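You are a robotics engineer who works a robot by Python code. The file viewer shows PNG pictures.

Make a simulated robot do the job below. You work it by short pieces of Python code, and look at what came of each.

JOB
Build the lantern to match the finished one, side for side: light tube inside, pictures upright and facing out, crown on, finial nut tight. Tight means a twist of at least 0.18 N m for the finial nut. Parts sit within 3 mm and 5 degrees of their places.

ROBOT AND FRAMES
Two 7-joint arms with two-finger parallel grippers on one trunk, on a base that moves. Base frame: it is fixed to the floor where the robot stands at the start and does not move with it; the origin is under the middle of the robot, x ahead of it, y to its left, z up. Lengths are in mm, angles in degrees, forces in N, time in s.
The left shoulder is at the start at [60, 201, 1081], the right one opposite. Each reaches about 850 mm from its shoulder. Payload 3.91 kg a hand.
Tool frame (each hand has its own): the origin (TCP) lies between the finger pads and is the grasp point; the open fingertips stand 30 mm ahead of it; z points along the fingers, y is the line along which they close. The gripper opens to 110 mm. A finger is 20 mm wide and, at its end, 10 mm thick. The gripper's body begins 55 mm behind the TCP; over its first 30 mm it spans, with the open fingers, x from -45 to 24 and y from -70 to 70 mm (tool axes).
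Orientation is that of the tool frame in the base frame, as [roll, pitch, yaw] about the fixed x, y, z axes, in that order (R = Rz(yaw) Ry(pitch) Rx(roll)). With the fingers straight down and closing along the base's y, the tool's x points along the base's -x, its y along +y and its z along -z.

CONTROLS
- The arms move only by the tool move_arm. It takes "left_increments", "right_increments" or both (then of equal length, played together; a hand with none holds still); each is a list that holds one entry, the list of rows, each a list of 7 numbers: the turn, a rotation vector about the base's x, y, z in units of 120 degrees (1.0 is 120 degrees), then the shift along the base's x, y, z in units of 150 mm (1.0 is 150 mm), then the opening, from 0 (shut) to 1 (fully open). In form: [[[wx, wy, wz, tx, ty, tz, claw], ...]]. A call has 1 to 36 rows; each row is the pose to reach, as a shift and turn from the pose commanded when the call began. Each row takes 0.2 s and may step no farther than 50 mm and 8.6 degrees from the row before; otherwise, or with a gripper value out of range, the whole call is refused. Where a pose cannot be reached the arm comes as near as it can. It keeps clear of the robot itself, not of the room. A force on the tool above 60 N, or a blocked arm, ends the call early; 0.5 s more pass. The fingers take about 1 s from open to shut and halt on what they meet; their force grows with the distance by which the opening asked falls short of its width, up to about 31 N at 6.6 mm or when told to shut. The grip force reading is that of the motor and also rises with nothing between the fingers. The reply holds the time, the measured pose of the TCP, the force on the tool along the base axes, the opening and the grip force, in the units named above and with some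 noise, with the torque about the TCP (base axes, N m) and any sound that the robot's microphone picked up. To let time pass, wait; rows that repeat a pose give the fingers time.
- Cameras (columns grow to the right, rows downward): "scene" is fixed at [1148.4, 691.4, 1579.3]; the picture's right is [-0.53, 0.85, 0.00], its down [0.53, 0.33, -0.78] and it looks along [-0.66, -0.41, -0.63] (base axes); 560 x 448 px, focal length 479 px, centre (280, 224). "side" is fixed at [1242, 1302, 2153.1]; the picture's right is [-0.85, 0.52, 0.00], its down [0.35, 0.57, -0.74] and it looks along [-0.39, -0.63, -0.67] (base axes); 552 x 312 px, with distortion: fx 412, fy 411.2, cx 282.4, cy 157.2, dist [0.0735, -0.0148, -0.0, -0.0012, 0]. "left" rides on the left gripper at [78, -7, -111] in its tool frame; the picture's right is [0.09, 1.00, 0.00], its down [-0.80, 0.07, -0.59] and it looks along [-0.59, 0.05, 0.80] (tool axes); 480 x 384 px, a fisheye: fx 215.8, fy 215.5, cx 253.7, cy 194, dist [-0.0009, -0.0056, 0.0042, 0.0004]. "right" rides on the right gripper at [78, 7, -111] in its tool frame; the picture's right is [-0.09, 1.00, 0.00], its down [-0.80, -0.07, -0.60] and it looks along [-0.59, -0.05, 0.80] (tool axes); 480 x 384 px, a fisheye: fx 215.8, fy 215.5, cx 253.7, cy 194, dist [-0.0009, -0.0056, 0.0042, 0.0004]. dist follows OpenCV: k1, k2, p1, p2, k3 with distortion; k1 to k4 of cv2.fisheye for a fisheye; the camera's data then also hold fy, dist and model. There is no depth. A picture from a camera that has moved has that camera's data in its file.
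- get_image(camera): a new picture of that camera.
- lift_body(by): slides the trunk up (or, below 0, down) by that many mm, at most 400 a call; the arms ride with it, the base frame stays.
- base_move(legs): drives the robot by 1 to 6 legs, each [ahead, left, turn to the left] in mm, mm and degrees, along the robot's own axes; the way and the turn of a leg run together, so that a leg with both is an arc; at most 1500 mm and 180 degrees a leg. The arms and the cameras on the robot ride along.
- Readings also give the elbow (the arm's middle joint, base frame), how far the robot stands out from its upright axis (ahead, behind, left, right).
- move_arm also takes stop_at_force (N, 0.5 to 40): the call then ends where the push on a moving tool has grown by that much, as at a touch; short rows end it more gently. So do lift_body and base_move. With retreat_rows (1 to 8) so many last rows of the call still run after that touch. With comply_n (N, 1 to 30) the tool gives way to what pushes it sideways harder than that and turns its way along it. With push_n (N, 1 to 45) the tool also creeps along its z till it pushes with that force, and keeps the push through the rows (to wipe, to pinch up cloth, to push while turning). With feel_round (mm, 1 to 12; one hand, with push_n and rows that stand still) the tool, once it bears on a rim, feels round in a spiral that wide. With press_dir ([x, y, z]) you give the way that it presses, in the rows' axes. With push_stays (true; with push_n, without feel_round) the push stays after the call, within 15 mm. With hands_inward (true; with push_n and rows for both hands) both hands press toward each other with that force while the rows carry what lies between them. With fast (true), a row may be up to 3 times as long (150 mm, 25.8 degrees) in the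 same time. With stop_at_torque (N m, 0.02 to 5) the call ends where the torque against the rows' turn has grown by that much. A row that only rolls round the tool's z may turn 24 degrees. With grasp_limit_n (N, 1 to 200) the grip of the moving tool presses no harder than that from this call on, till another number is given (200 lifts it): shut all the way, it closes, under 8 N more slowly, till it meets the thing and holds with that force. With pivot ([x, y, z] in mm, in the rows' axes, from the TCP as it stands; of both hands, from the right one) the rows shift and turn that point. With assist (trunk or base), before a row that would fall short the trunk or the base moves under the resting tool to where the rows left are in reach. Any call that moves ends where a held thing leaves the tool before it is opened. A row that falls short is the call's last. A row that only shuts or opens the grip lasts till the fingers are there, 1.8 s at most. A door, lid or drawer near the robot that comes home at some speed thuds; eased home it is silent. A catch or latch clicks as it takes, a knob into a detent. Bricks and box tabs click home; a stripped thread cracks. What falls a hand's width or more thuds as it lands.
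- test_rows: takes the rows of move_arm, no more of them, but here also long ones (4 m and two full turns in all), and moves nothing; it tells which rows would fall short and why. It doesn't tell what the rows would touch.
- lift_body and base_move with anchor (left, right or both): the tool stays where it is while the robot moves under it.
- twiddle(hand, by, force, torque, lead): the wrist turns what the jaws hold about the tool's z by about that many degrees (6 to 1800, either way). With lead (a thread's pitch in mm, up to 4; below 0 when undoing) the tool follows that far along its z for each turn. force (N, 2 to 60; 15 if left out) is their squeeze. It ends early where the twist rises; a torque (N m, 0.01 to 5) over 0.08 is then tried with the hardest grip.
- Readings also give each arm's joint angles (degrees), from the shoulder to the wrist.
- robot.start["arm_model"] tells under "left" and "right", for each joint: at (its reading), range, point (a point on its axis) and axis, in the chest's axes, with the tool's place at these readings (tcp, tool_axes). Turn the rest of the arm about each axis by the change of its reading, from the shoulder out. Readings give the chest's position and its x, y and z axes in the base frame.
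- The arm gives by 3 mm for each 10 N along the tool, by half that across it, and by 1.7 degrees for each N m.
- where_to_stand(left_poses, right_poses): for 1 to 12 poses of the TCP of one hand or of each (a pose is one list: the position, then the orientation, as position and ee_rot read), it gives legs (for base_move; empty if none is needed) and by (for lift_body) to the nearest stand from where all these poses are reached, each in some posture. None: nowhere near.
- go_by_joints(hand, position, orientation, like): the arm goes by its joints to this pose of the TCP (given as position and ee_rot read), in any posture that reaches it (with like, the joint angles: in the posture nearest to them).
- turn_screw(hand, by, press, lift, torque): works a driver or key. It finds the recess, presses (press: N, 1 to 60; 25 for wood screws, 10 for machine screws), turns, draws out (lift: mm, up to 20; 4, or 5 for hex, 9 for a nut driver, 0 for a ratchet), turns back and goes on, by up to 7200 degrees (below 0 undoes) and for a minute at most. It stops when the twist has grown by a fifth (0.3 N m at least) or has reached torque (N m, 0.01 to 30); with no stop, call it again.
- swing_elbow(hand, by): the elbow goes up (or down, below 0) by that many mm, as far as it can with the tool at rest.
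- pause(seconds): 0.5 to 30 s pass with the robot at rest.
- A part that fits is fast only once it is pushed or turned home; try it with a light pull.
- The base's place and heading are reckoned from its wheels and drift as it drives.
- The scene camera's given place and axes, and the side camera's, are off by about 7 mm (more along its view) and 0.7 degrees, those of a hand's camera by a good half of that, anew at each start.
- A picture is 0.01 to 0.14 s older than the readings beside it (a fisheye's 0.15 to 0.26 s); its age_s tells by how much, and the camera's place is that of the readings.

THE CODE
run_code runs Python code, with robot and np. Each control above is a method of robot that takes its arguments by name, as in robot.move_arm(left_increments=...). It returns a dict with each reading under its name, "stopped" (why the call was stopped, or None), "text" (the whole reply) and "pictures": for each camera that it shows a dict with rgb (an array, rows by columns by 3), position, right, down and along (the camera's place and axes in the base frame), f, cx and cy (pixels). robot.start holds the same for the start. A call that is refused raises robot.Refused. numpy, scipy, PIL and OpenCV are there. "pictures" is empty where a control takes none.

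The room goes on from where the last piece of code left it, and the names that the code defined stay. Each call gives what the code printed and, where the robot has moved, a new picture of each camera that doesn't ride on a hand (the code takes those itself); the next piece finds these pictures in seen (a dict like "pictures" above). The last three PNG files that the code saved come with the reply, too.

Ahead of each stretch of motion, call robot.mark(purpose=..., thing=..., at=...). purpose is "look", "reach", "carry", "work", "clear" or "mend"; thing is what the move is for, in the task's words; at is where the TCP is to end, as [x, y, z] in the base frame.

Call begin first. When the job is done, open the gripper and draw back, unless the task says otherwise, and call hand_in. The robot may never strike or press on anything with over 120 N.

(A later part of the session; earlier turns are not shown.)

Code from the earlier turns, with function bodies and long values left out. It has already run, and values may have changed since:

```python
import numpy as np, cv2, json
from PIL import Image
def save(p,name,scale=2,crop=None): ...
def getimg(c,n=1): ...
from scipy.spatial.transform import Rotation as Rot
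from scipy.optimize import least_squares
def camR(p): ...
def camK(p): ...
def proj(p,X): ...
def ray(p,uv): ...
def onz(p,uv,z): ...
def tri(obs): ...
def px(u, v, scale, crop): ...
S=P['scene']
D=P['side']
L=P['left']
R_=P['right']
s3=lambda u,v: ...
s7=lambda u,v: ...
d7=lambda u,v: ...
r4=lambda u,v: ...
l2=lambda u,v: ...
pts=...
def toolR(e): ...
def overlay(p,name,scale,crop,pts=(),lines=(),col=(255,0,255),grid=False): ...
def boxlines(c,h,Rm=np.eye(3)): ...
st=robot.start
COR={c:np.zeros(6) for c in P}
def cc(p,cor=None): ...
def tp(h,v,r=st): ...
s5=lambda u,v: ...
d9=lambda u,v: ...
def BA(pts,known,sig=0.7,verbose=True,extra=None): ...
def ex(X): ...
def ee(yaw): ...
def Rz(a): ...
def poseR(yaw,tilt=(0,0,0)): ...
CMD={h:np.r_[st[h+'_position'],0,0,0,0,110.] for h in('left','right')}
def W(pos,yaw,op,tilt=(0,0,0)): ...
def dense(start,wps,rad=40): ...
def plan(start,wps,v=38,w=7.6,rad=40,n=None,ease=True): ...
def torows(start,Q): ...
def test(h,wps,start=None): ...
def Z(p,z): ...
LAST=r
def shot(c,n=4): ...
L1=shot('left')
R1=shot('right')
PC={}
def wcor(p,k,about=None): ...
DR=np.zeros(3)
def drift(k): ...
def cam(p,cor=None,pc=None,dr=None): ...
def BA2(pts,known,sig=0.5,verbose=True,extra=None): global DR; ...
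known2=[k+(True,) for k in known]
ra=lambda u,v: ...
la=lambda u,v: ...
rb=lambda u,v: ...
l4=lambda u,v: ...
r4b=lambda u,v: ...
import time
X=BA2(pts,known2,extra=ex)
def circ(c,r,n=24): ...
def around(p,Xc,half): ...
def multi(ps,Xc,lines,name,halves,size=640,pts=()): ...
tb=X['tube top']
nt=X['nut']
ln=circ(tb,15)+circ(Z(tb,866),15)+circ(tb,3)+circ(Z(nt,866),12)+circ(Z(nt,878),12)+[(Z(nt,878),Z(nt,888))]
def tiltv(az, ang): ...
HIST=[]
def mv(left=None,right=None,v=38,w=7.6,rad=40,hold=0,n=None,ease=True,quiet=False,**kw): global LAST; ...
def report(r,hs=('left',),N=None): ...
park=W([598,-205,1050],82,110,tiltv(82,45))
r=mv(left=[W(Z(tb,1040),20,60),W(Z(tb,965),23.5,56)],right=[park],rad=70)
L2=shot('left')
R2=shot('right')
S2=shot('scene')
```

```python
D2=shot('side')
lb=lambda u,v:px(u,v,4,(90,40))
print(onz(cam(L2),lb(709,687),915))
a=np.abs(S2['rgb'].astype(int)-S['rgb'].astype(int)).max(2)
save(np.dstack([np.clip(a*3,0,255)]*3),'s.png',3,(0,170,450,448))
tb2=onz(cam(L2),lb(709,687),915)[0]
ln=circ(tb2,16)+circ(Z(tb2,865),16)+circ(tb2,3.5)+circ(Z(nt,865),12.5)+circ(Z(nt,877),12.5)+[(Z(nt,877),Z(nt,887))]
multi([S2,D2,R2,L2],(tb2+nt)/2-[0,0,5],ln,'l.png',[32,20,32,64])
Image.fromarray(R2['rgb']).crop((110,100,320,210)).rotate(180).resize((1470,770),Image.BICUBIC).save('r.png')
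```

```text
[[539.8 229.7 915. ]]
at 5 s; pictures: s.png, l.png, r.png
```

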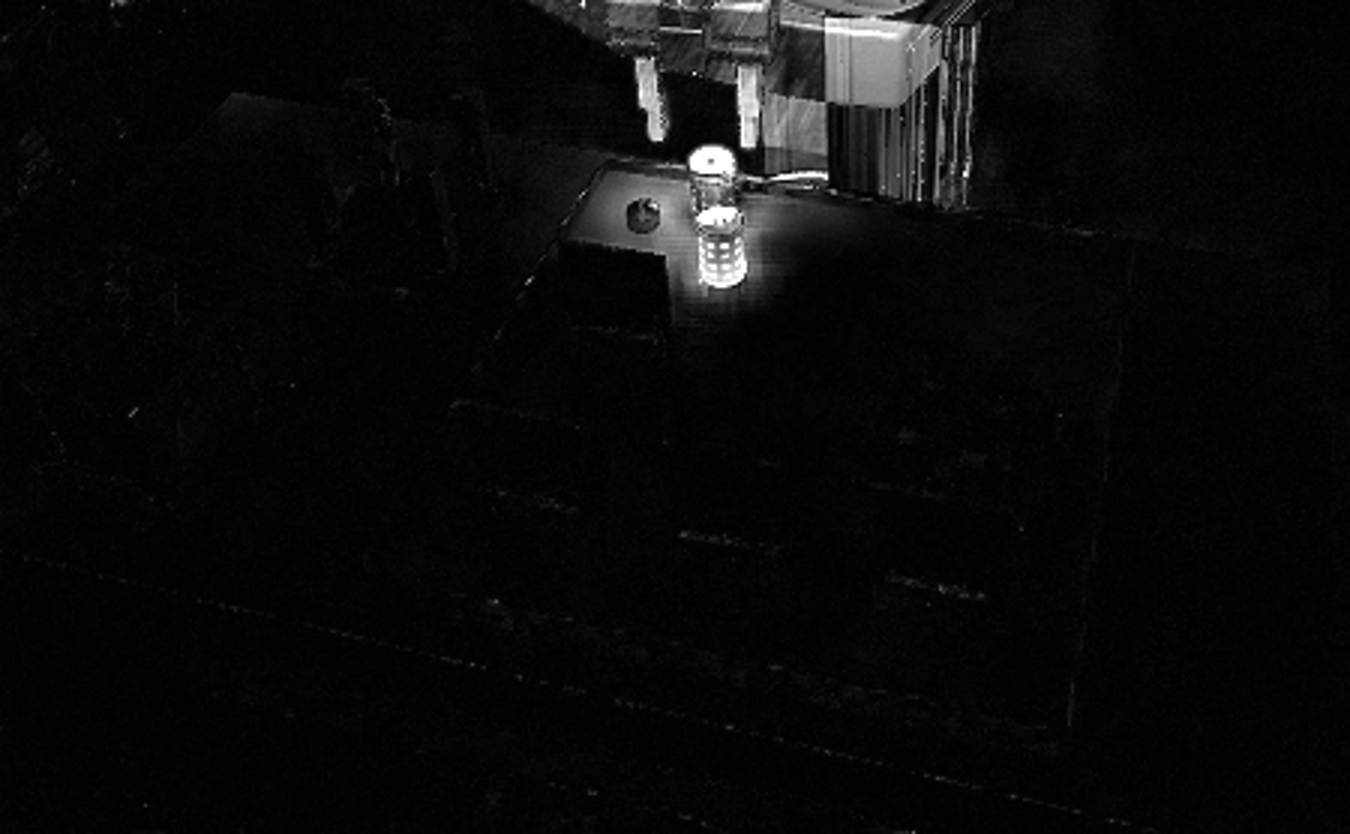

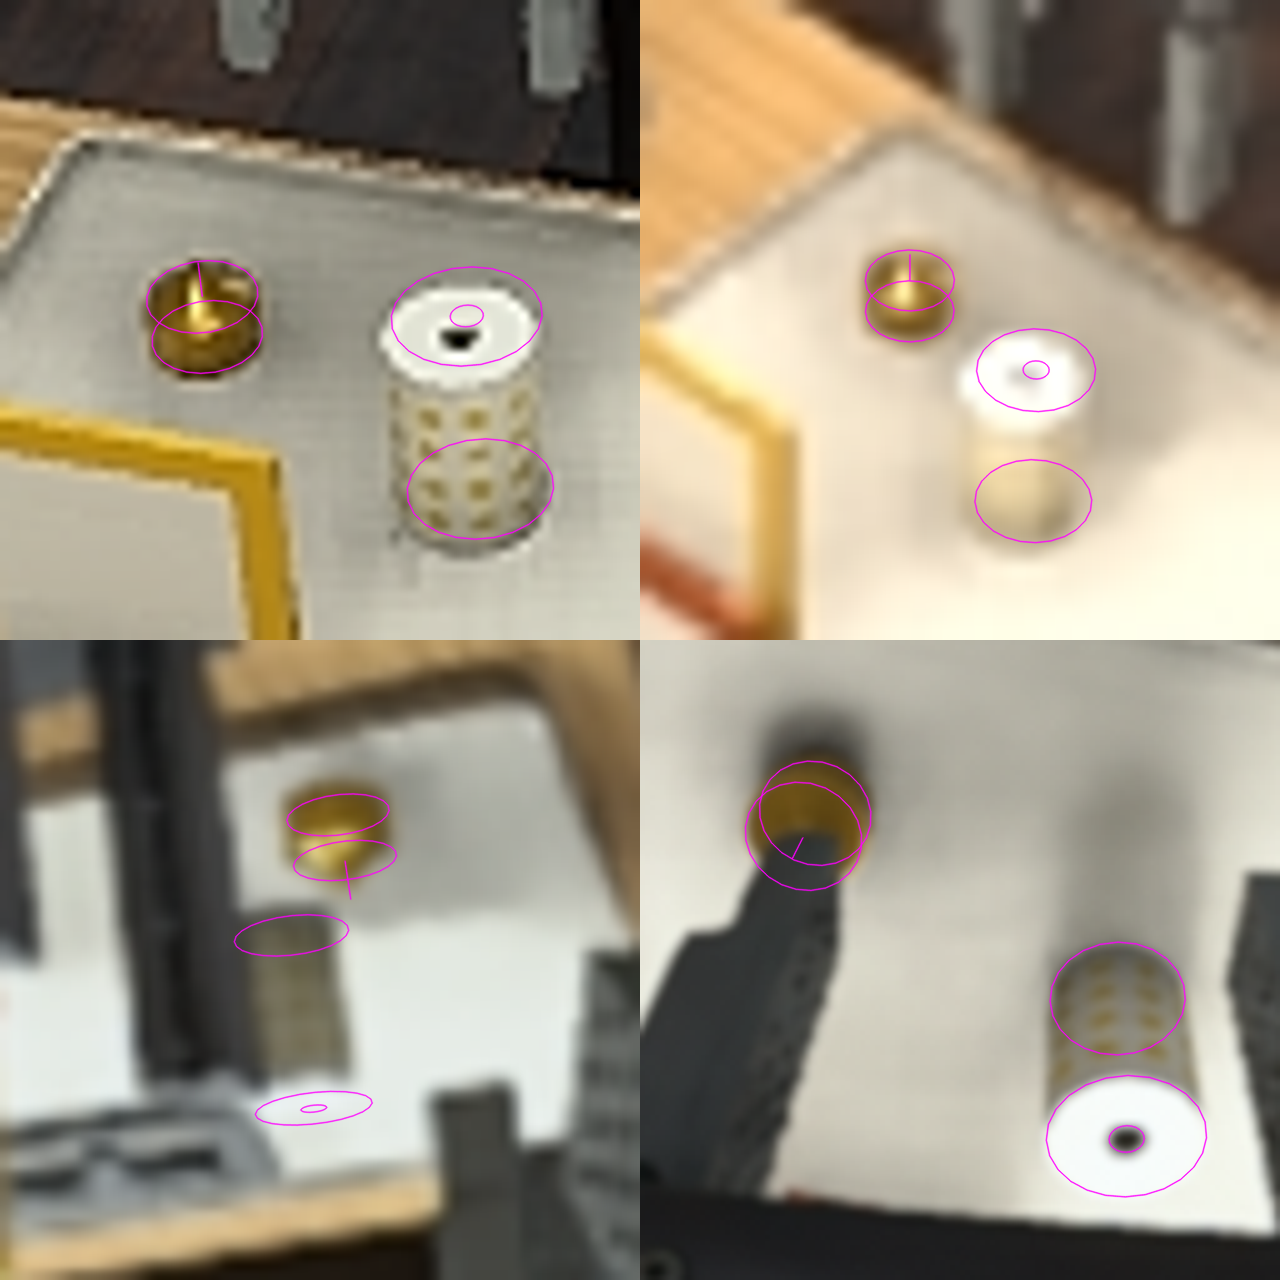

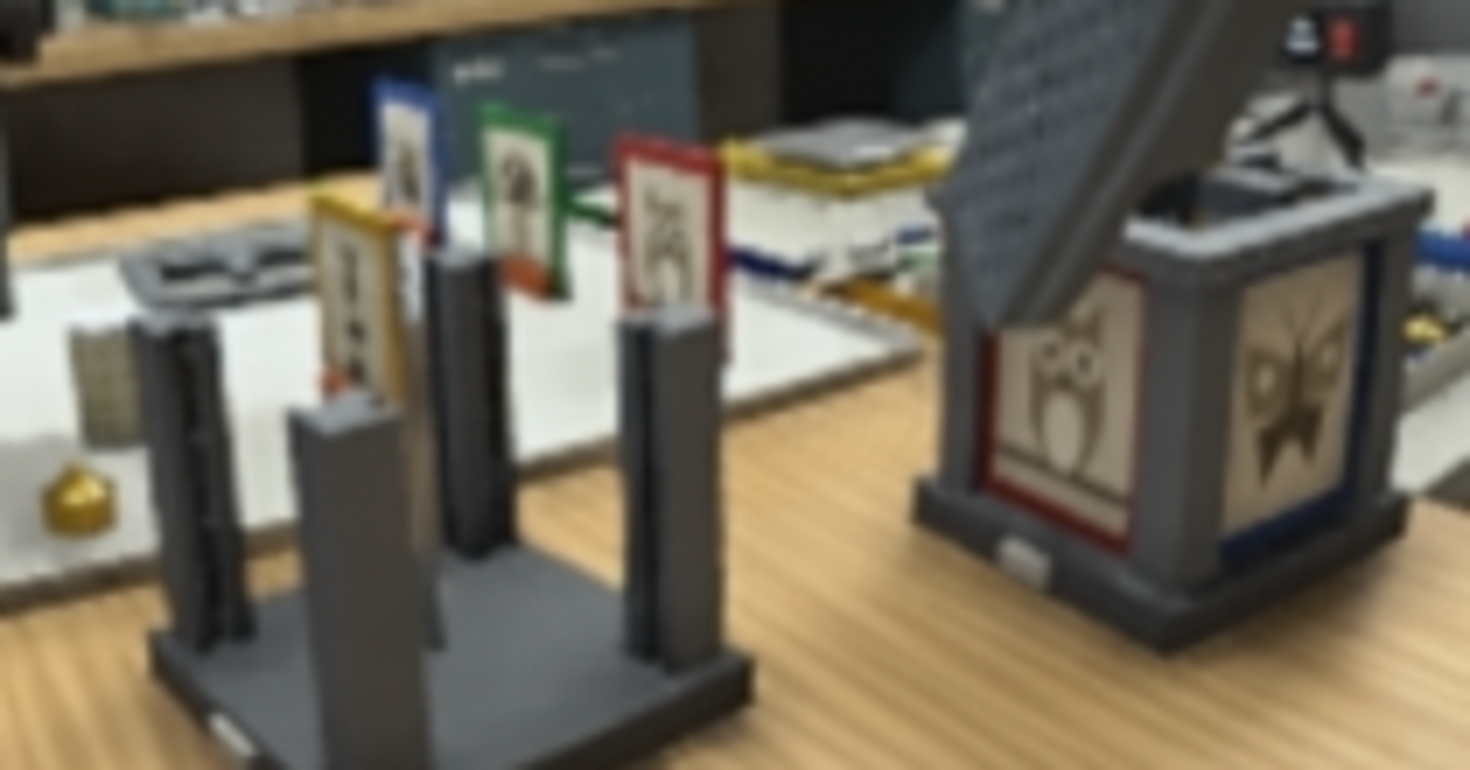

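```python
def tiles(specs,name,size=600,cols=2,sharp=False):
    ims=[]
    for p,(u,v),h in specs:
        im=Image.fromarray(p['rgb']).crop((u-h,v-h,u+h,v+h)).resize((size,size),Image.BICUBIC); a=np.array(im).astype(float)
        lo,hi=np.percentile(a,[0.5,99.5]); a=(np.clip((a-lo)/(hi-lo),0,1)**0.7*255).astype(np.uint8)
        ims.append(a)
    while len(ims)%cols: ims.append(np.zeros_like(ims[0]))
    Image.fromarray(np.vstack([np.hstack(ims[i:i+cols]) for i in range(0,len(ims),cols)])).save(name)
    def conv(u,v):
        i=int(v//size)*cols+int(u//size); p,(cu,cv),h=specs[i]
        return p,(cu-h+(u%size)*2*h/size-0.5,cv-h+(v%size)*2*h/size-0.5)
    return conv
c1=tiles([(L1,(168,165),25),(L1,(333,175),25),(L2,(200,165),25),(L2,(300,172),25)],'l.png')
c2=tiles([(R2,(255,128),50),(L2,(120,170),50),(R2,(178,175),25),(R2,(340,165),25)],'r.png',700)
c3=tiles([(S2,(235,228),40),(D2,(283,160),25),(L2,(265,200),30),(S2,(133,232),45)],'s.png',700)
```

```text
at 5 s; pictures: l.png, r.png, s.png
```

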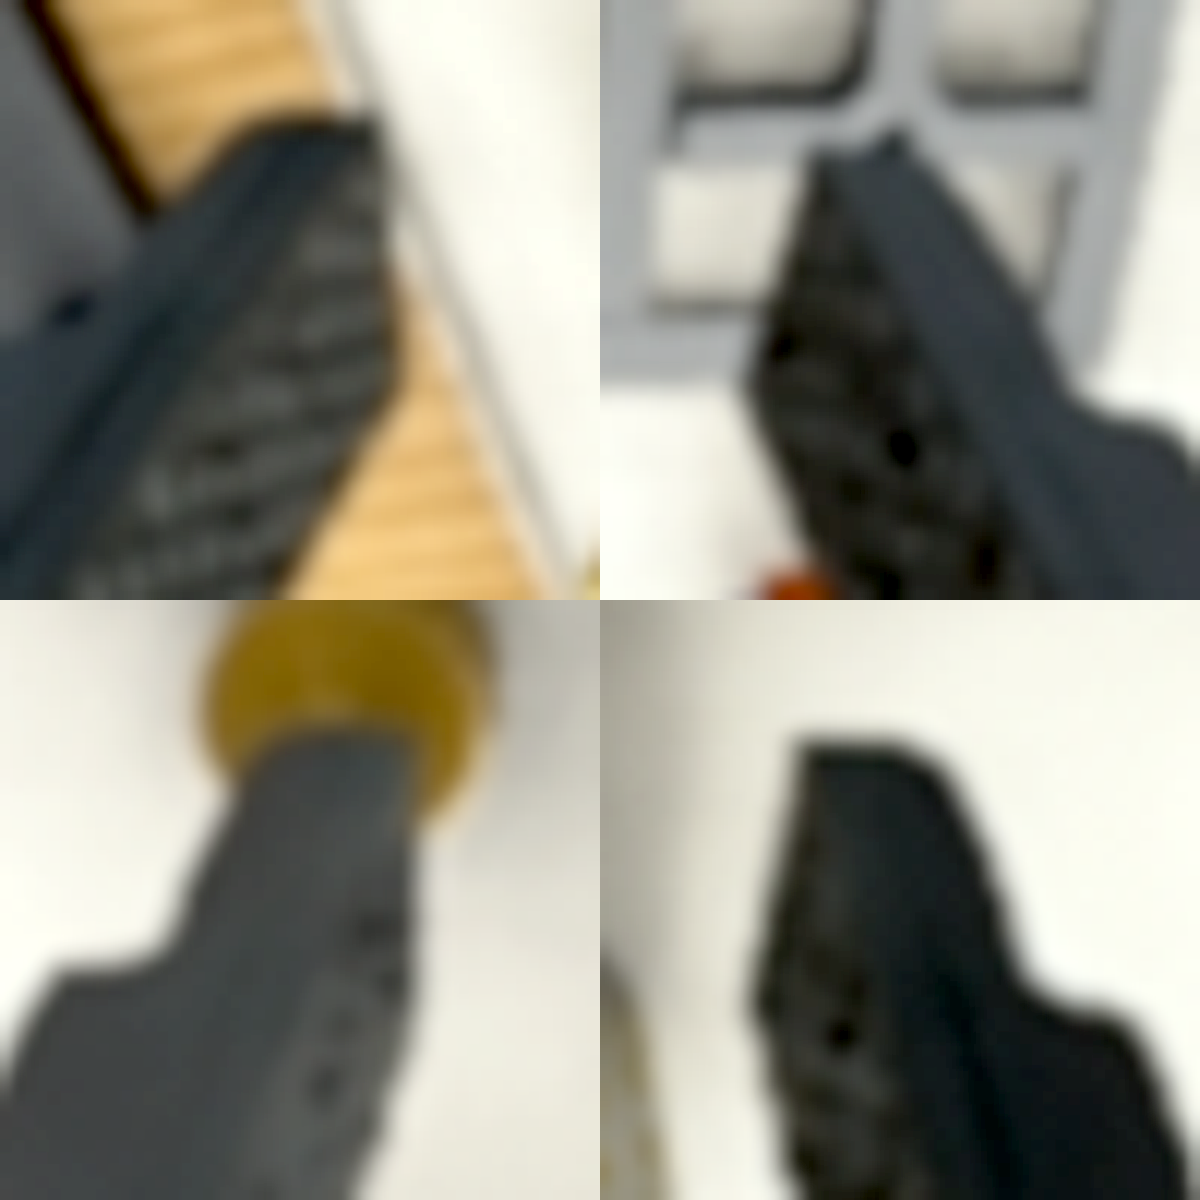

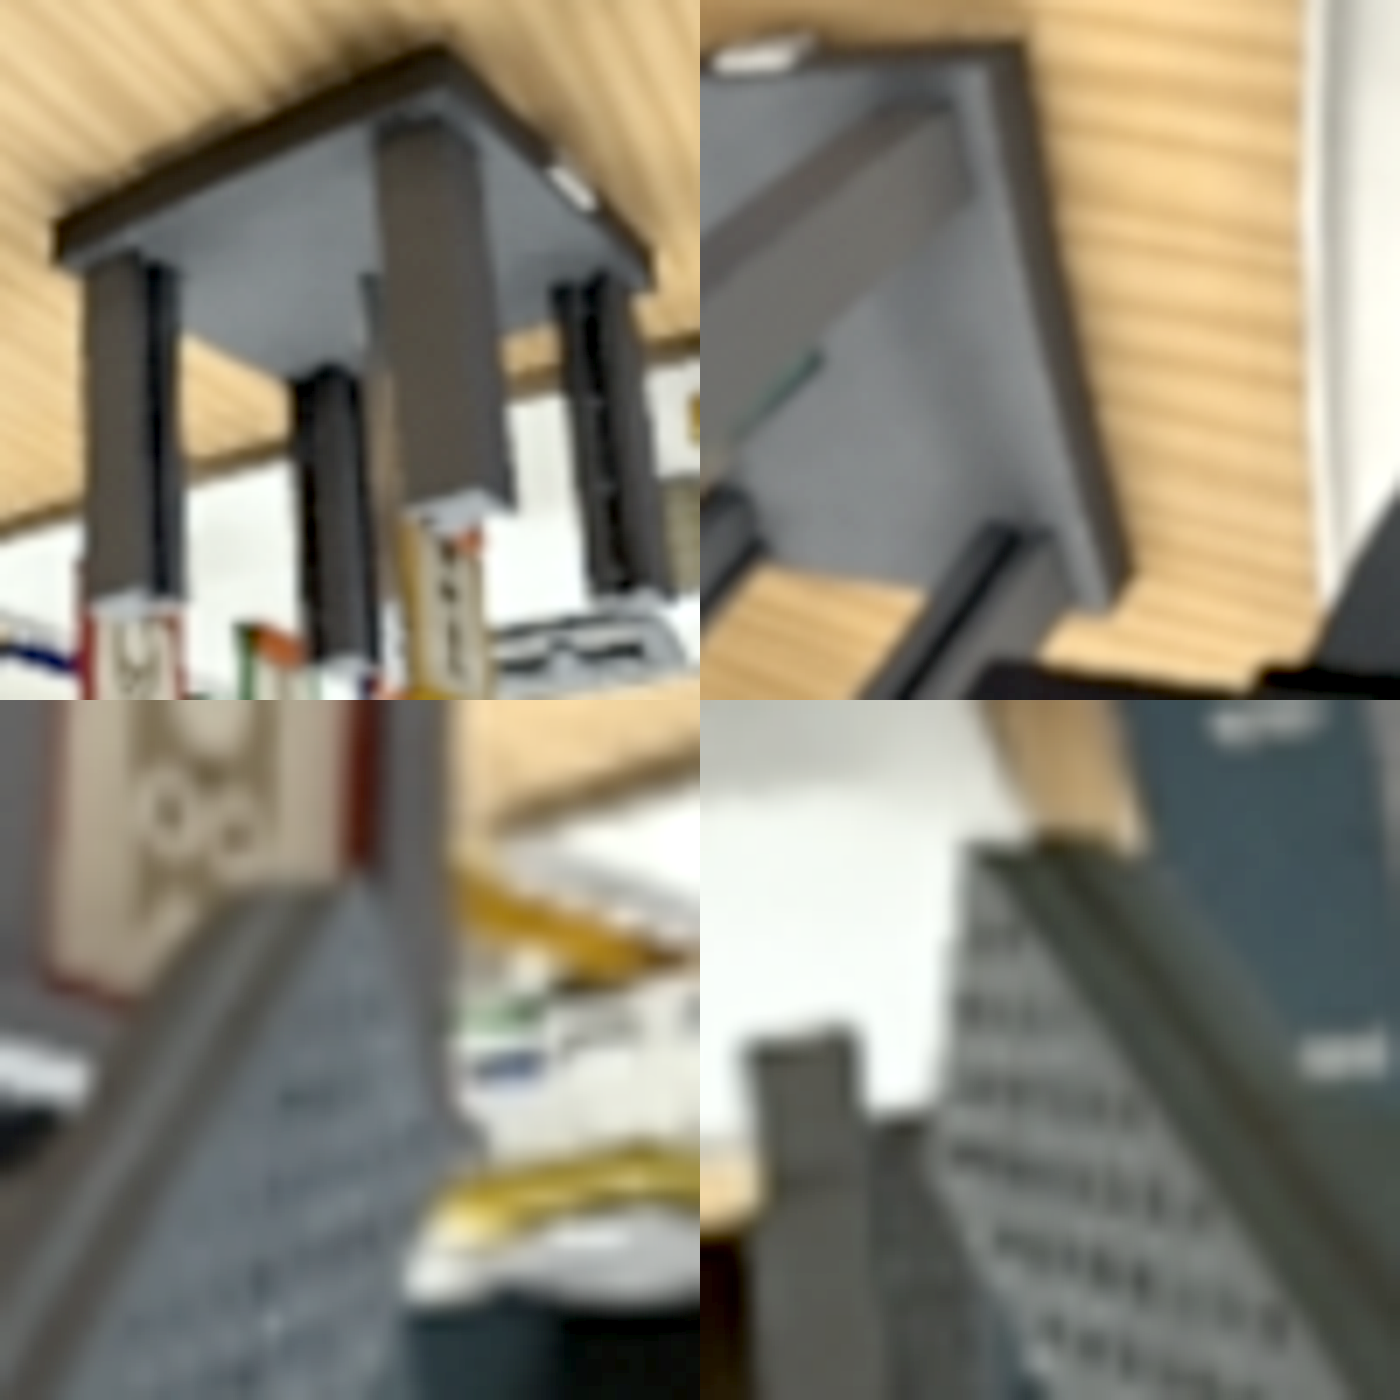

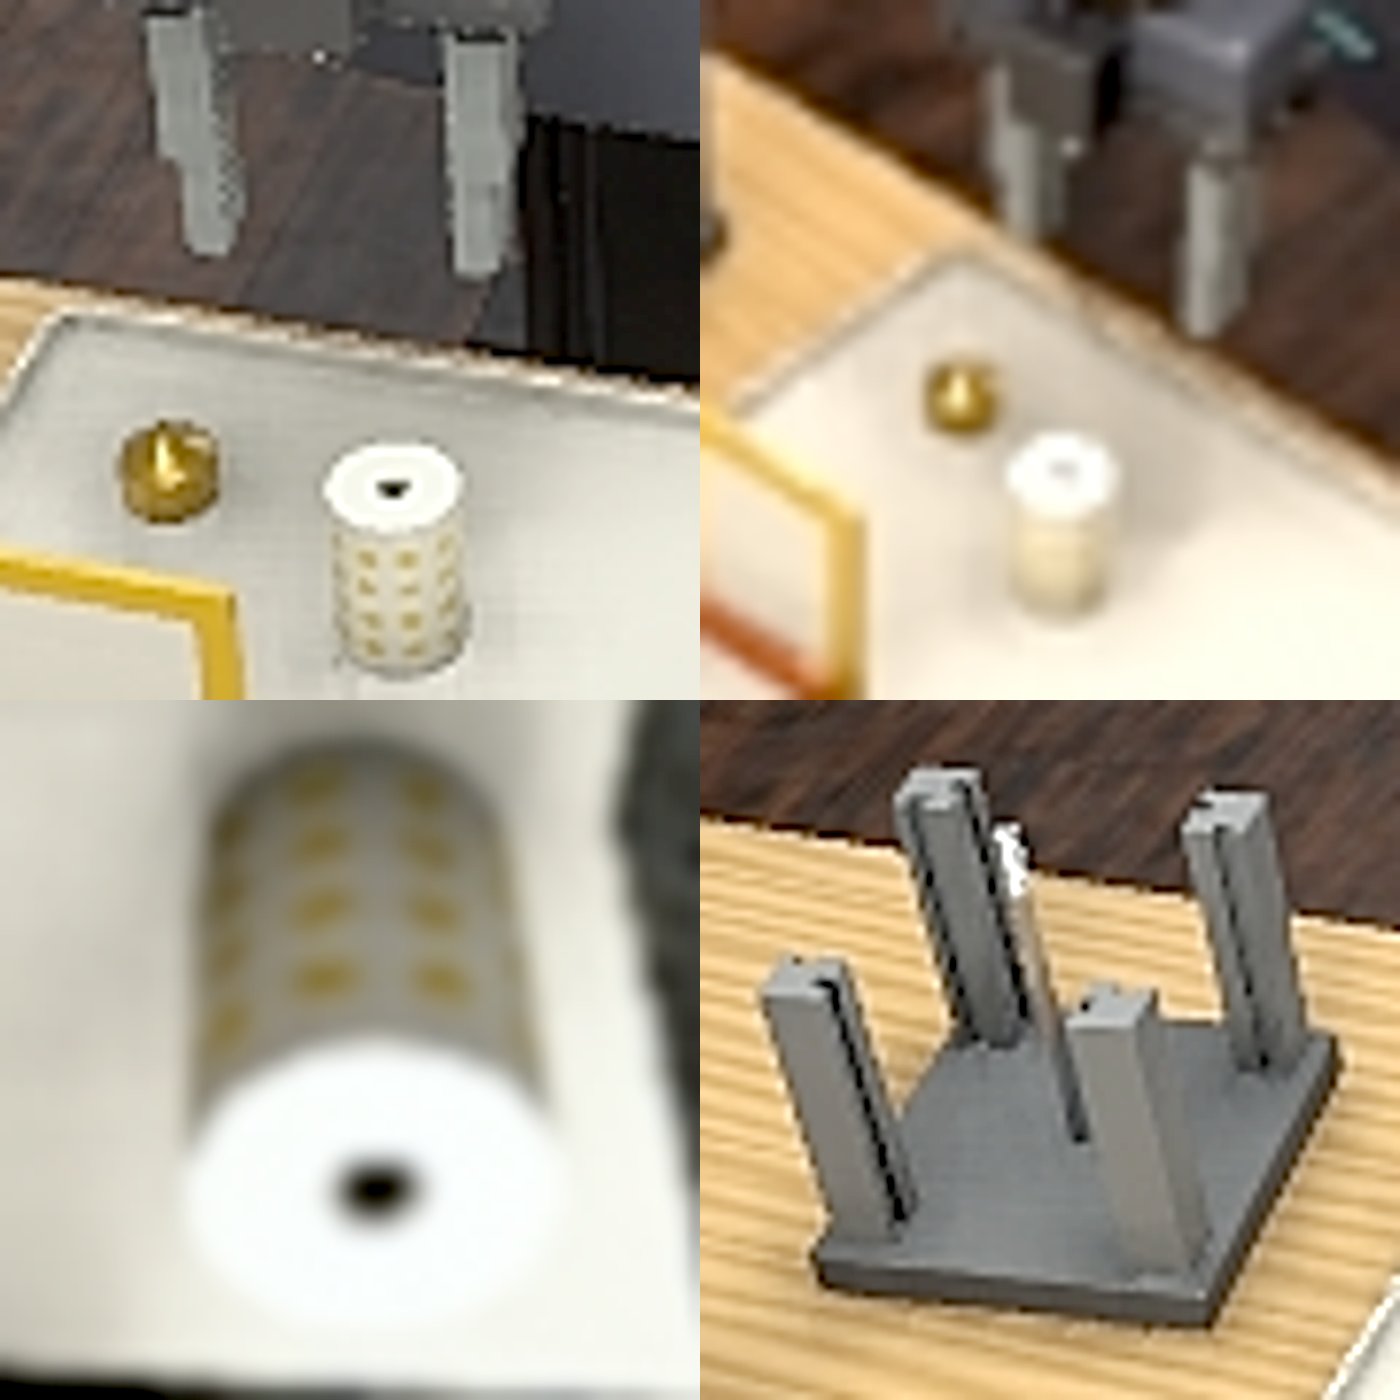

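```python
AM=robot.start['arm_model']
def fk(h,q):
    m=AM[h]; Rm=np.eye(3); t=np.zeros(3)
    for a,p,ax,qq in zip(m['at'],m['point'],m['axis'],q):
        ax=np.array(ax)/np.linalg.norm(ax); Rj=Rot.from_rotvec(ax*np.radians(qq-a)).as_matrix(); p=np.array(p)
        t=t+Rm@(p-Rj@p); Rm=Rm@Rj
    return Rm@np.array(m['tcp'])+t, Rm@np.array(m['tool_axes']).T
def fkb(h,r,c0):
    p,Rm=fk(h,r[h+'_joint angles']); C=np.array(r['chest axes']).T
    return C@p+c0, C@Rm
MOUNT={}
for h,p0,s in(('left',L,-1),('right',R_,1)):
    al=np.array([-0.591,-s*0.0515,0.805]); al/=np.linalg.norm(al); rt=np.array([-s*0.088,0.9961,0]); rt-=al*(rt@al); rt/=np.linalg.norm(rt)
    MOUNT[h]=(np.array([78,s*7,-111.]),np.array([rt,np.cross(al,rt),al]))
def toolof(p):
    t,M=MOUNT[p['name']]; Rm=camR(p).T@M
    return np.asarray(p['position'])-Rm@t,Rm
for h in('left','right'):
    p,Rm=fkb(h,LAST,np.array([144.5,0,1080.])); c=CMD[h]
    print(h,p,p-c[:3],np.round(np.degrees(Rot.from_matrix(Rm@poseR(c[3],c[4:7]).T).as_rotvec()),2).tolist())
    p,Rm=fkb(h,st,np.array([1.,0,1080.])); print(' start',p)
for p in(L,L1,L2,R_,R1,R2):
    t,Rm=toolof(p); print(p['id'],t,np.round(Rot.from_matrix(Rm).as_euler('xyz',degrees=True),2).tolist(),p['age_s'])
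```

```text
left [490.8 186.  966.4] [-1.1 -1.4  1.4] [-0.23, 0.17, -0.28]
 start [ 348.3  275.3 1159.9]
right [ 596.5 -207.9 1048.8] [-1.5 -2.9 -1.2] [-0.26, -0.07, -0.05]
 start [ 369.7  -64.6 1149.5]
L0 [ 349.9  274.9 1160.3] [179.98, 0.06, -179.98] 0.23
L1 [ 493.9  277.  1159.7] [-179.95, -0.08, 179.98] 0.243
L2 [492.2 186.9 966.3] [-179.8, -0.15, -156.72] 0.218
R0 [ 373.6  -64.5 1149.8] [179.96, -0.05, 179.99] 0.196
R1 [ 516.6  -64.5 1148.8] [-179.87, -0.06, 179.98] 0.21
R2 [ 599.1 -208.3 1048. ] [-179.91, 44.9, -98.15] 0.217
at 5 s; pictures: none, as the robot has not moved
```

```python
FING=[]  # (picture, tool point (sx, sy*w/2), uv)
def addf(o,sx,y): FING.append((o[0],sx,y,o[1]))
addf(c1(382,122),1,-55); addf(c1(400,392),-1,-55); addf(c1(812,152),1,55); addf(c1(746,385),-1,55)
addf(c1(420,733),1,-28.3); addf(c1(420,1000),-1,-28.3); addf(c1(800,738),1,28.3); addf(c1(752,1005),-1,28.3)
addf(c2(365,880),1,-55); addf(c2(462,1145),-1,-55); addf(c2(962,842),1,55); addf(c2(928,1160),-1,55)
FP=np.array([10.,-10,30,0])
def BA3(pts,known,sig=0.45,verbose=True,extra=None,show=None):
    global DR,FP
    names=list(pts); X0=np.array([X[k] if k in X else tri([(cam(p),uv) for p,uv in pts[k]])[0] for k in names])
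    cs=list(COR); ids=list(PC); n1=24+6*len(ids)
    def un(x): return {c:x[6*i:6*i+6] for i,c in enumerate(cs)},{c:x[24+6*i:30+6*i] for i,c in enumerate(ids)},x[n1:n1+3],x[n1+3:n1+7],x[n1+7:].reshape(-1,3)
    byp={}
    for i,k in enumerate(names):
        for p,uv in pts[k]: byp.setdefault(id(p),(p,[],[])); byp[id(p)][1].append(i); byp[id(p)][2].append(uv)
    TO={id(p):toolof(p) for p,_,_,_ in FING}
    def fres(cor,fp):
        r=[]; cache={}
        for p,sx,y,uv in FING:
            if id(p) not in cache: cache[id(p)]=cc(p,cor)
            t,Rm=TO[id(p)]; r.append(proj(cache[id(p)],t+Rm@np.array([fp[0] if sx>0 else fp[1],y+np.sign(y)*fp[3],fp[2]]))[0]-uv)
        return np.array(r)
    def f(x):
        cor,pc,dr,fp,Xx=un(x); r=[]; cache={}
        def g(p):
            if id(p) not in cache: cache[id(p)]=cam(p,cor,pc,dr)
            return cache[id(p)]
        for p,ii,uv in byp.values(): r+=list(((proj(g(p),Xx[ii])-np.array(uv))/sig).ravel())
        for p,Xk,uv,pre in known:
            if pre: Xk=Rz(dr[2])@Xk+np.r_[dr[:2],0]
            r+=list((proj(g(p),Xk)[0]-uv)/0.8)
        r+=list(fres(cor,fp).ravel()/0.4)
        r+=[(fp[0]-10)/1,(fp[0]+fp[1])/0.2,(fp[2]-30)/0.5,fp[3]/0.3]
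        for c in cs: r+=list(cor[c]/(np.array([.7,.7,.7,7,7,12]) if c in('scene','side') else np.array([.4,.4,.4,3,3,4])))
        for c in ids: r+=list(pc[c]/np.array([.08,.08,.08,.8,.8,.7]))
        r+=list(dr/np.array([4,4,.4]))
        if extra: r+=list(extra(dict(zip(names,Xx))))
        return np.array(r)
    sol=least_squares(f,np.r_[np.concatenate([COR[c] for c in cs]),np.concatenate([PC[c] for c in ids]),DR,FP,X0.ravel()],loss='soft_l1',f_scale=2,max_nfev=20)
    cor,pc,DR,FP,Xx=un(sol.x); COR.update(cor); PC.update(pc); Xn=dict(zip(names,Xx))
    if verbose:
        for c in cs: print(c,np.round(COR[c],2).tolist())
        for c in ids: print(c,np.round(PC[c],2).tolist())
        print('drift',np.round(DR,2).tolist(),'FP',FP,'fres',np.round(fres(cor,FP),1).tolist())
        for k in names:
            if show is None or any(s in k for s in show): print(k,Xn[k],[np.round(proj(cam(p),Xn[k])[0]-uv,1).tolist() for p,uv in pts[k]])
    return Xn
pts['tube2']=[c3(393,488),c3(1064,469),c3(377,1190)]
pts['base NL top']+=[c2(652,290),c2(985,65),c3(1336,1036)]
pts['base FL top']+=[c2(1112,612),c3(1215,1293)]
pts['base FR top']+=[c2(55,265),c3(812,1252)]
pts['base NR top']=[c2(440,87),(R1,ra(130,378))]
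pts['bot NL']=[c2(652,252),c2(1025,42),(R1,ra(658,103)),(L1,la(540,497))]
pts['bot FL']=[c2(1135,575),c3(1211,1328)]
pts['bot NR']=[c2(440,42),(R1,ra(122,348))]
pts['bot FR']=[c2(52,222),c3(818,1287)]
pts['rod bottom']+=[c2(820,357),c3(1081,1137)]
pts['post NR']+=[c2(455,510)]
pts['post FR']+=[c2(133,603)]
pts['post FL']=[o for o in pts['post FL']]
def ex(X):
    r=[]
    for sel in(lambda k:k[-2:] in('+y','-y'),lambda k:k.startswith('post'),lambda k:k.startswith('base') or k=='rod bottom',lambda k:k.startswith('bot'),lambda k:k.startswith('tube')):
        zs=np.array([X[k][2] for k in X if sel(k)]); r+=list((zs-zs.mean())/0.3)
    for c in('NL','FL','NR','FR'): r+=list((X['bot '+c]-X['base %s top'%c])[:2]/0.3)
    r+=list((X['rod top']-X['rod bottom'])[:2]/0.3)
    return r
t0=time.time(); X=BA3(pts,known2,extra=ex); print(time.time()-t0)
```

```text
scene [-0.2, 0.95, 1.02, 0.45, 5.66, -12.45]
side [-0.4, 0.89, -0.3, 0.67, -5.12, 0.37]
left [0.25, 0.11, -0.38, 3.15, 1.2, 2.69]
right [0.37, -0.07, -0.04, -1.76, 0.9, 5.73]
L0 [-0.0, -0.0, 0.02, -0.01, 0.38, 0.03]
R0 [-0.01, 0.02, -0.01, -0.71, -0.33, 0.31]
L1 [-0.06, 0.0, 0.01, -0.61, -0.69, 0.64]
R1 [0.02, 0.01, -0.0, 0.13, 0.81, -0.23]
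L2 [0.0, -0.01, -0.0, 1.34, -0.3, 0.02]
R2 [-0.01, 0.01, 0.04, -0.73, 0.25, -0.06]
drift [0.92, -1.44, 0.09] FP [ 9.3 -9.2 29.6  1.3] fres [[-0.1, -0.3], [0.5, -1.2], [0.3, -0.1], [-0.3, 0.9], [-0.1, 0.6], [0.2, 0.4], [0.1, 0.0], [-0.3, -0.8], [0.4, -0.6], [-0.4, 1.4], [-0.2, 0.3], [-0.1, -0.4]]
tube top [492.7 187.6 911.3] [[0.0, 0.1], [0.1, 0.2], [-0.1, -0.2], [0.3, 0.0], [-0.1, -0.2], [-0.3, 0.2]]
crown hole [600.8 454.3 876.8] [[0.2, -0.1], [0.1, 0.1], [-0.2, -0.0], [-0.3, -0.1], [0.0, 0.3]]
nut [530.  148.  869.4] [[0.0, 0.2], [0.2, -0.1], [0.1, 0.2], [-0.2, -0.2], [-0.0, 0.1]]
table corner NR [ 567.4 -260.7  854.3] [[0.4, 0.4], [0.1, 0.5], [-1.2, 2.6], [-0.2, 0.1], [0.3, -0.6]]
tray NL [374.9 480.8 872.2] [[-0.4, 0.3], [0.5, 0.0], [0.1, -0.2]]
blue top -y [718.2 458.4 949.6] [[0.2, -0.3], [-0.5, 0.2], [0.2, 0.3], [-0.3, -0.0]]
blue top +y [695.8 528.3 949.6] [[-0.0, 0.0], [0.1, -0.1], [-0.0, 0.4], [0.1, -0.2]]
base NL top [554.1  38.  873.7] [[0.2, -0.1], [0.3, -0.5], [0.3, -0.3], [-0.1, -0.6], [-0.5, 0.5], [0.5, -0.1], [-0.1, 0.5], [0.1, -0.3]]
base FL top [658.2  81.8 873.9] [[-0.7, 0.3], [0.5, 0.6], [0.1, -0.0], [-1.0, -0.1]]
base FR top [702.5 -24.  873.9] [[-0.1, 0.0], [-0.2, -0.3], [-0.4, -0.2], [0.1, 0.2]]
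post NL [572.5  30.5 964.6] [[-0.2, 0.4], [-0.5, 0.5], [0.1, -0.8], [-0.1, 0.1], [0.1, -0.2]]
post FL [652.8  63.4 964.3] [[-0.6, -0.4], [-0.3, 0.1], [0.6, -0.2]]
post FR [684.6 -15.8 964.3] [[-0.2, -0.4], [-0.2, -0.0], [0.2, 0.2], [0.0, 0.2], [0.3, -0.2]]
post NR [605.  -48.4 964.4] [[-0.2, 0.1], [-0.1, 0.3], [0.0, 0.2], [-0.0, -0.0], [0.3, -0.0]]
rod bottom [628.9   7.3 874. ] [[0.1, 0.1], [-0.1, -0.4], [-0.3, 0.8], [-0.0, 0.4], [0.1, -0.3], [0.3, 0.5]]
yellow -y [649.9 177.4 949.6] [[0.2, 0.1], [0.2, -0.3], [0.1, 0.3], [-0.2, 0.0]]
yellow +y [627.8 248.4 949.6] [[-0.1, 0.2], [-0.3, -0.3], [0.2, -0.1], [0.0, -0.1]]
red -y [788.5 218.1 949.6] [[0.1, 0.1], [-0.2, -0.3]]
red +y [765.7 289.2 949.6] [[0.1, 0.3], [0.1, -1.0]]
green -y [753.  338.3 949.7] [[0.2, -0.0], [0.0, 0.2], [-0.6, 0.0]]
green +y [731.2 409.2 949.7] [[-0.2, 0.3], [0.3, -0.1], [0.0, -0.4]]
rod top [628.9   7.3 985.1] [[0.2, -0.2], [-0.3, -0.1], [-0.1, -0.0]]
crown NR [554.  392.1 868.3] [[0.2, -0.1], [0.0, 0.0], [-0.2, 0.0], [0.0, 0.1]]
crown NL [537.6 501.8 869.1] [[0.4, 0.0], [0.3, -0.2], [-0.5, 0.2], [0.0, 0.0]]
crown FR [663.6 408.2 868.2] [[-0.4, -0.0], [0.2, 0.1], [0.0, -0.1], [0.0, -0.1]]
tube2 [544.1 232.2 911.2] [[0.6, -0.5], [0.2, 0.3], [-0.3, 0.2]]
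base NR top [597.6 -67.1 873.8] [[0.2, 0.2], [-0.6, -0.4]]
bot NL [554.   38.  861.4] [[-0.3, -0.1], [-0.2, -0.0], [0.2, 0.5], [0.4, -0.2]]
bot FL [658.4  81.7 861.4] [[0.4, -0.2], [0.5, -0.4]]
bot NR [597.5 -67.2 861.3] [[-0.4, 0.3], [0.1, 0.1]]
bot FR [702.6 -24.1 861.4] [[0.1, -0.0], [0.6, -0.1]]
6.41012978553772
at 5 s; pictures: none, as the robot has not moved
```

```python
tb=X['tube2']
robot.mark(purpose="reach",thing="light tube",at=[544,232,926])
mv(left=[W(Z(tb,962),23.5,56),W(Z(tb,926),23.5,50)],rad=22,v=25,hold=1)
NP=[2]
def hshot(h):
    NP[0]+=1; p=shot(h); p['id']=h[0].upper()+str(NP[0]); p['r']=LAST; return p
def best(h,p=None):
    r=LAST; a=[np.array(r[h+'_position']),fkb(h,r,np.array([145.3,0.2,r['chest position'][2]]))[0]]
    if p is not None: a.append(toolof(p)[0])
    print('  poses',np.array(a).tolist() if 0 else np.array(a).round(1).tolist(),'mean',np.mean(a,0))
    return np.mean(a,0)
L3=hshot('left'); best('left',L3)
ln=circ(tb,16)+circ(Z(tb,861.3),16)+circ(tb,3.5)
overlay(cam(L3),'l.png',7,(180,110,340,250),lines=ln)
```

```text
t 7.8 rows 7 stopped None
  left [542.0, 231.7, 926.0] err [-2.1 -0.5  0. ] [-0.12, 0.28, 0.1] F [-0.2, 0.1, -0.4] T [0.01, -0.03, 0.01] w 50.0 g 0.0 q [3.3, 25.8, 1.9, 116.2, -31.8, 42.2, 46.7]
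  poses [[542.0, 231.7, 926.0], [542.3, 230.5, 926.5], [541.4, 229.5, 926.4]] mean [541.9 230.6 926.3]
at 8 s; pictures: scene, side, l.png
```

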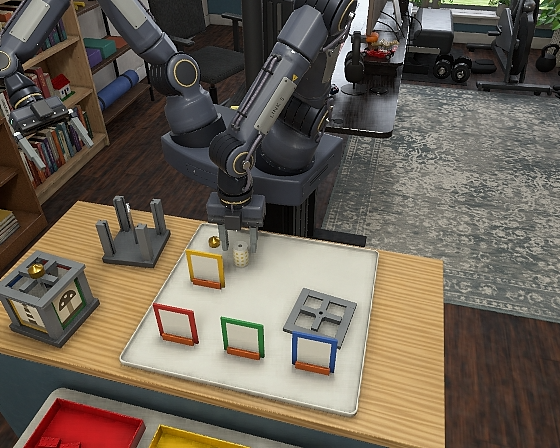

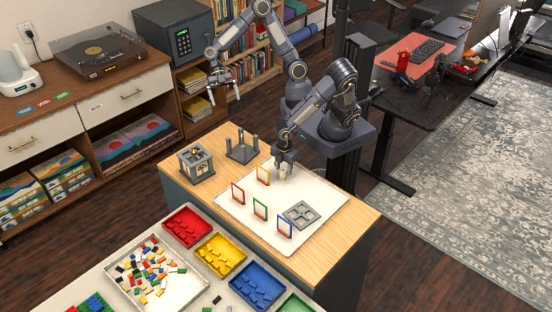

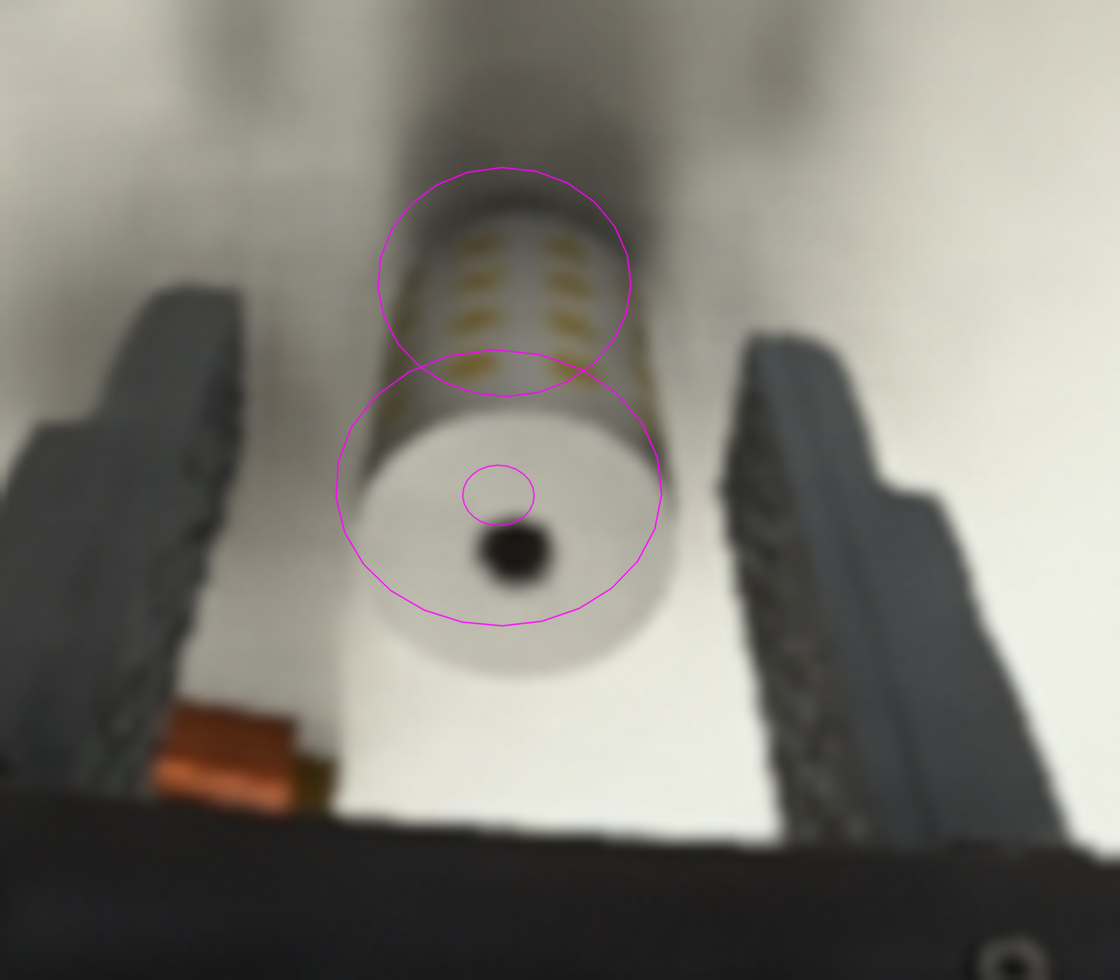

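```python
S3=shot('scene');D3=shot('side');R3=hshot('right')
t,Rm=toolof(L3)
fl=[]
for s in(-1,1): fl+=boxlines(t+Rm@np.array([0,s*30,15]),np.array([10,5,15]),Rm)
multi([S2,S3,D3,R3],tb-[0,0,10],ln+fl,'s.png',[30,30,20,30])
u=px(515,551,7,(180,110)); print(onz(cam(L3),u,911.2), tri([(cam(L3),u),(cam(L2),pts['tube2'][2][1])]))
overlay(cam(L3),'l.png',7,(180,110,340,250),lines=fl)
```

```text
[[549.1 236.8 911.2]] (array([569.5, 248.7, 876.1]), [array([ 0.7, -0.4]), array([-0.5,  0.2])])
at 8 s; pictures: s.png, l.png
```

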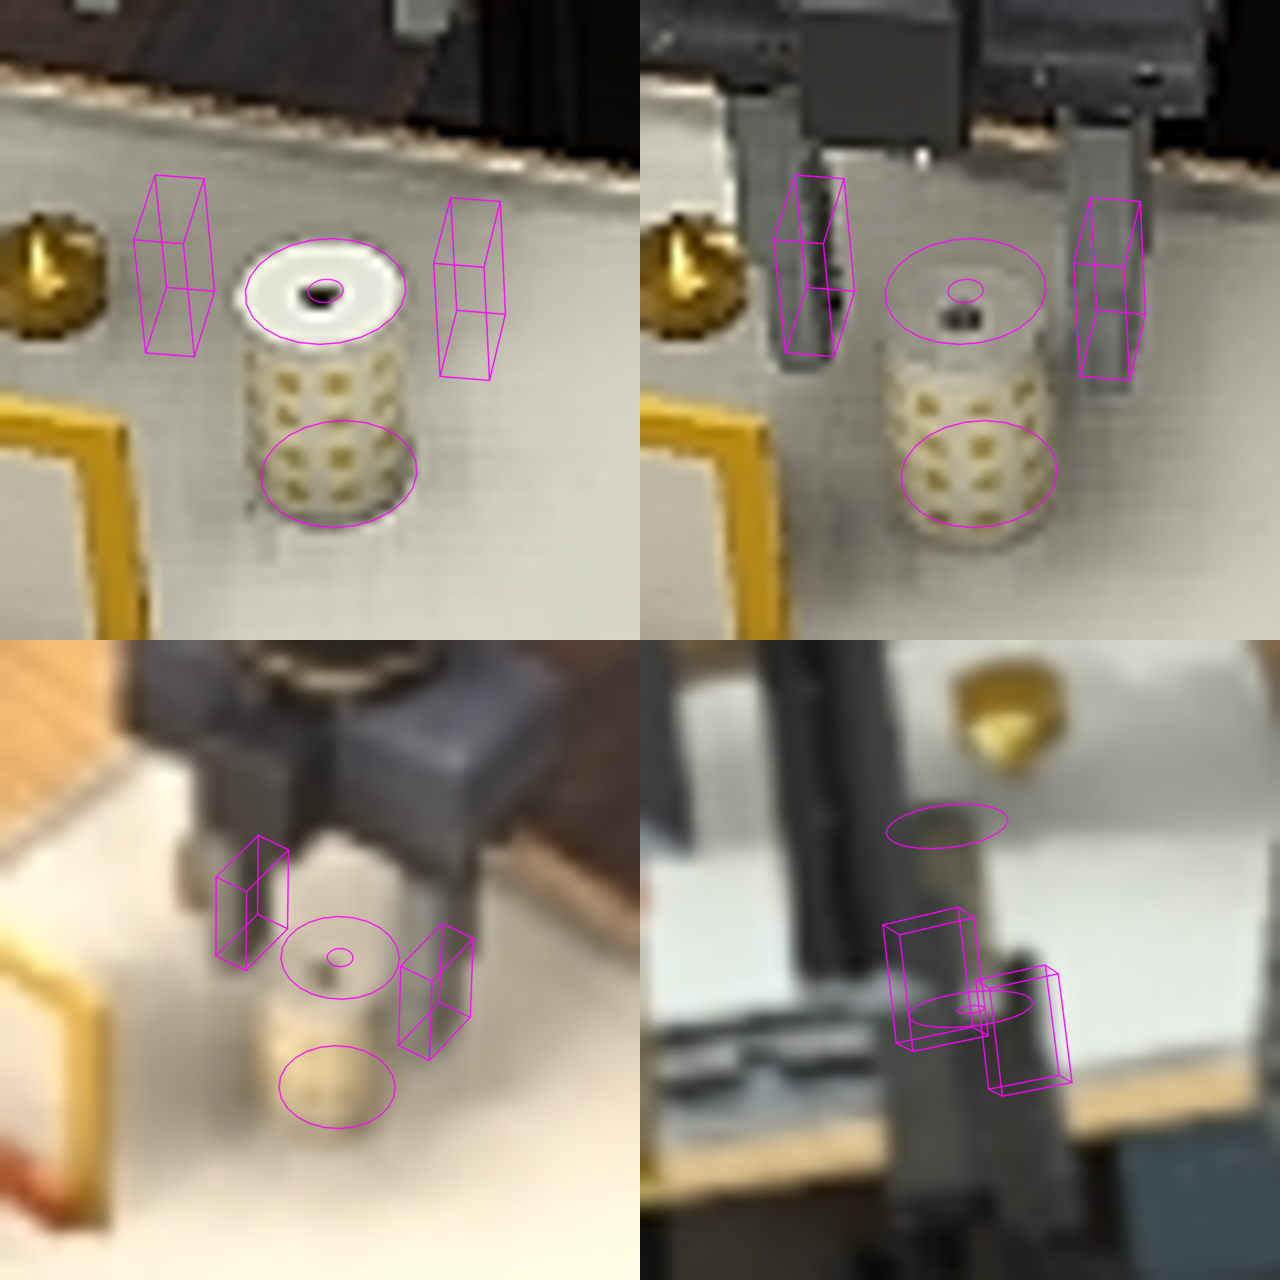

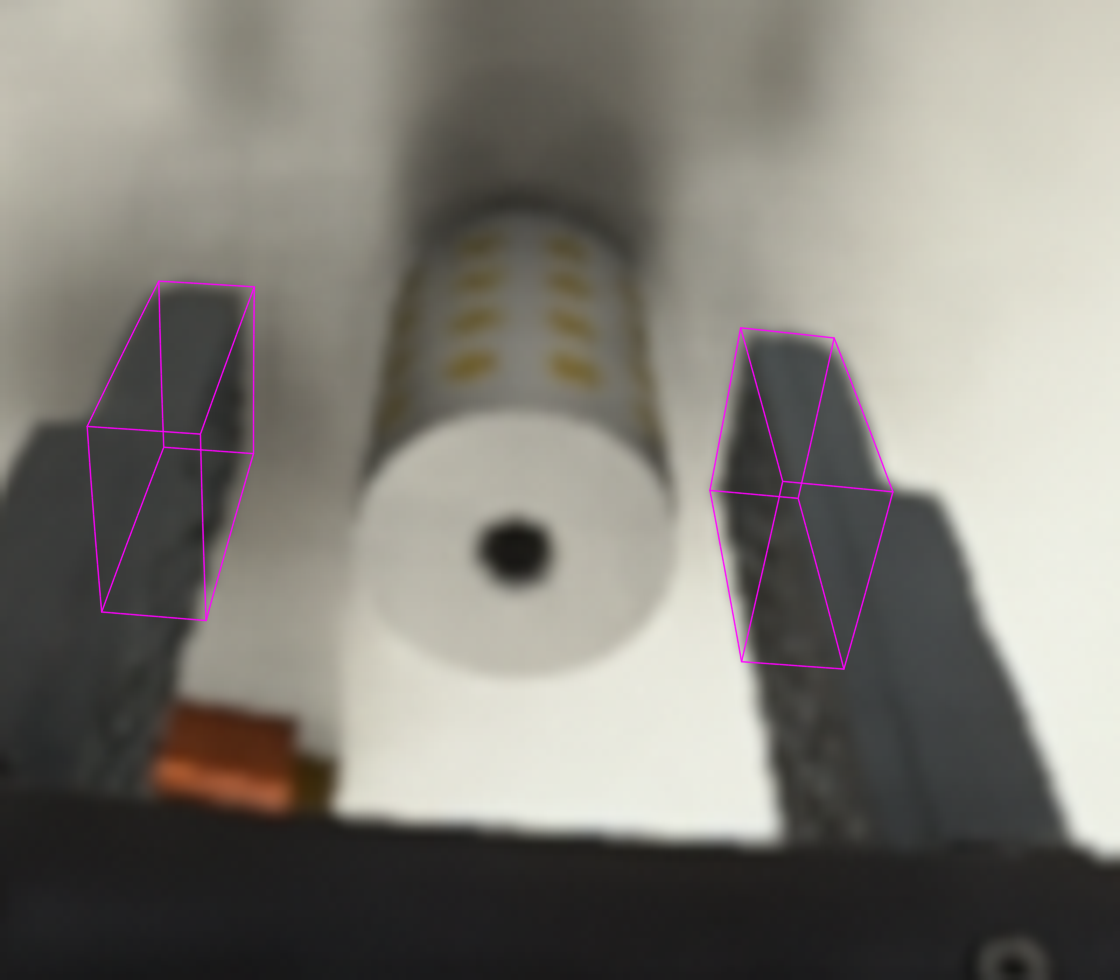

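```python
c=CMD['left'].copy(); g=c[:3]+[7.4,7.0,0]
robot.mark(purpose="reach",thing="light tube",at=g.tolist())
Q=np.array([W(c[:3]+(g-c[:3])*0.6,23.5,48),W(g,23.5,46),W(g,23.5,46),W(g,23.5,0)])
def rows(h,Q,**kw):
    global LAST
    r=robot.move_arm(**{h+'_increments':[torows(CMD[h],Q)]},**kw); LAST=r; CMD[h]=np.array(Q[-1]).copy(); report(r,[h],len(Q))
    if r['stopped'] or kw: print('  TEXT:',[l for l in r['text'].split('\n') if not l.startswith(('left_','right_','trunk','robot x','stands','chest','time'))])
    return r
rows('left',Q,grasp_limit_n=22)
L4=hshot('left'); best('left',L4); S4=shot('scene'); R4=hshot('right')
t,Rm=toolof(L4)
ln=circ(Z(t,911.2),16)+circ(Z(t,861.3),16)+circ(Z(t,911.2),3.5)
overlay(cam(L4),'l.png',7,(180,110,340,250),lines=ln)
```

```text
t 9.5 rows 4 stopped None
  left [549.5, 238.9, 925.5] err [-2.  -0.3 -0.5] [0.01, 0.22, 0.2] F [0.9, -0.1, 1.4] T [-0.03, -0.05, -0.02] w 29.2 g 20.2 q [4.3, 26.2, 1.7, 114.8, -31.6, 42.6, 45.2]
  TEXT: ["left joints allow a turn about the tool's z of: [240.0, -210.0]"]
  poses [[549.5, 238.9, 925.5], [548.8, 238.6, 926.2], [547.9, 237.5, 926.7]] mean [548.7 238.3 926.1]
at 10 s; pictures: scene, side, l.png
```

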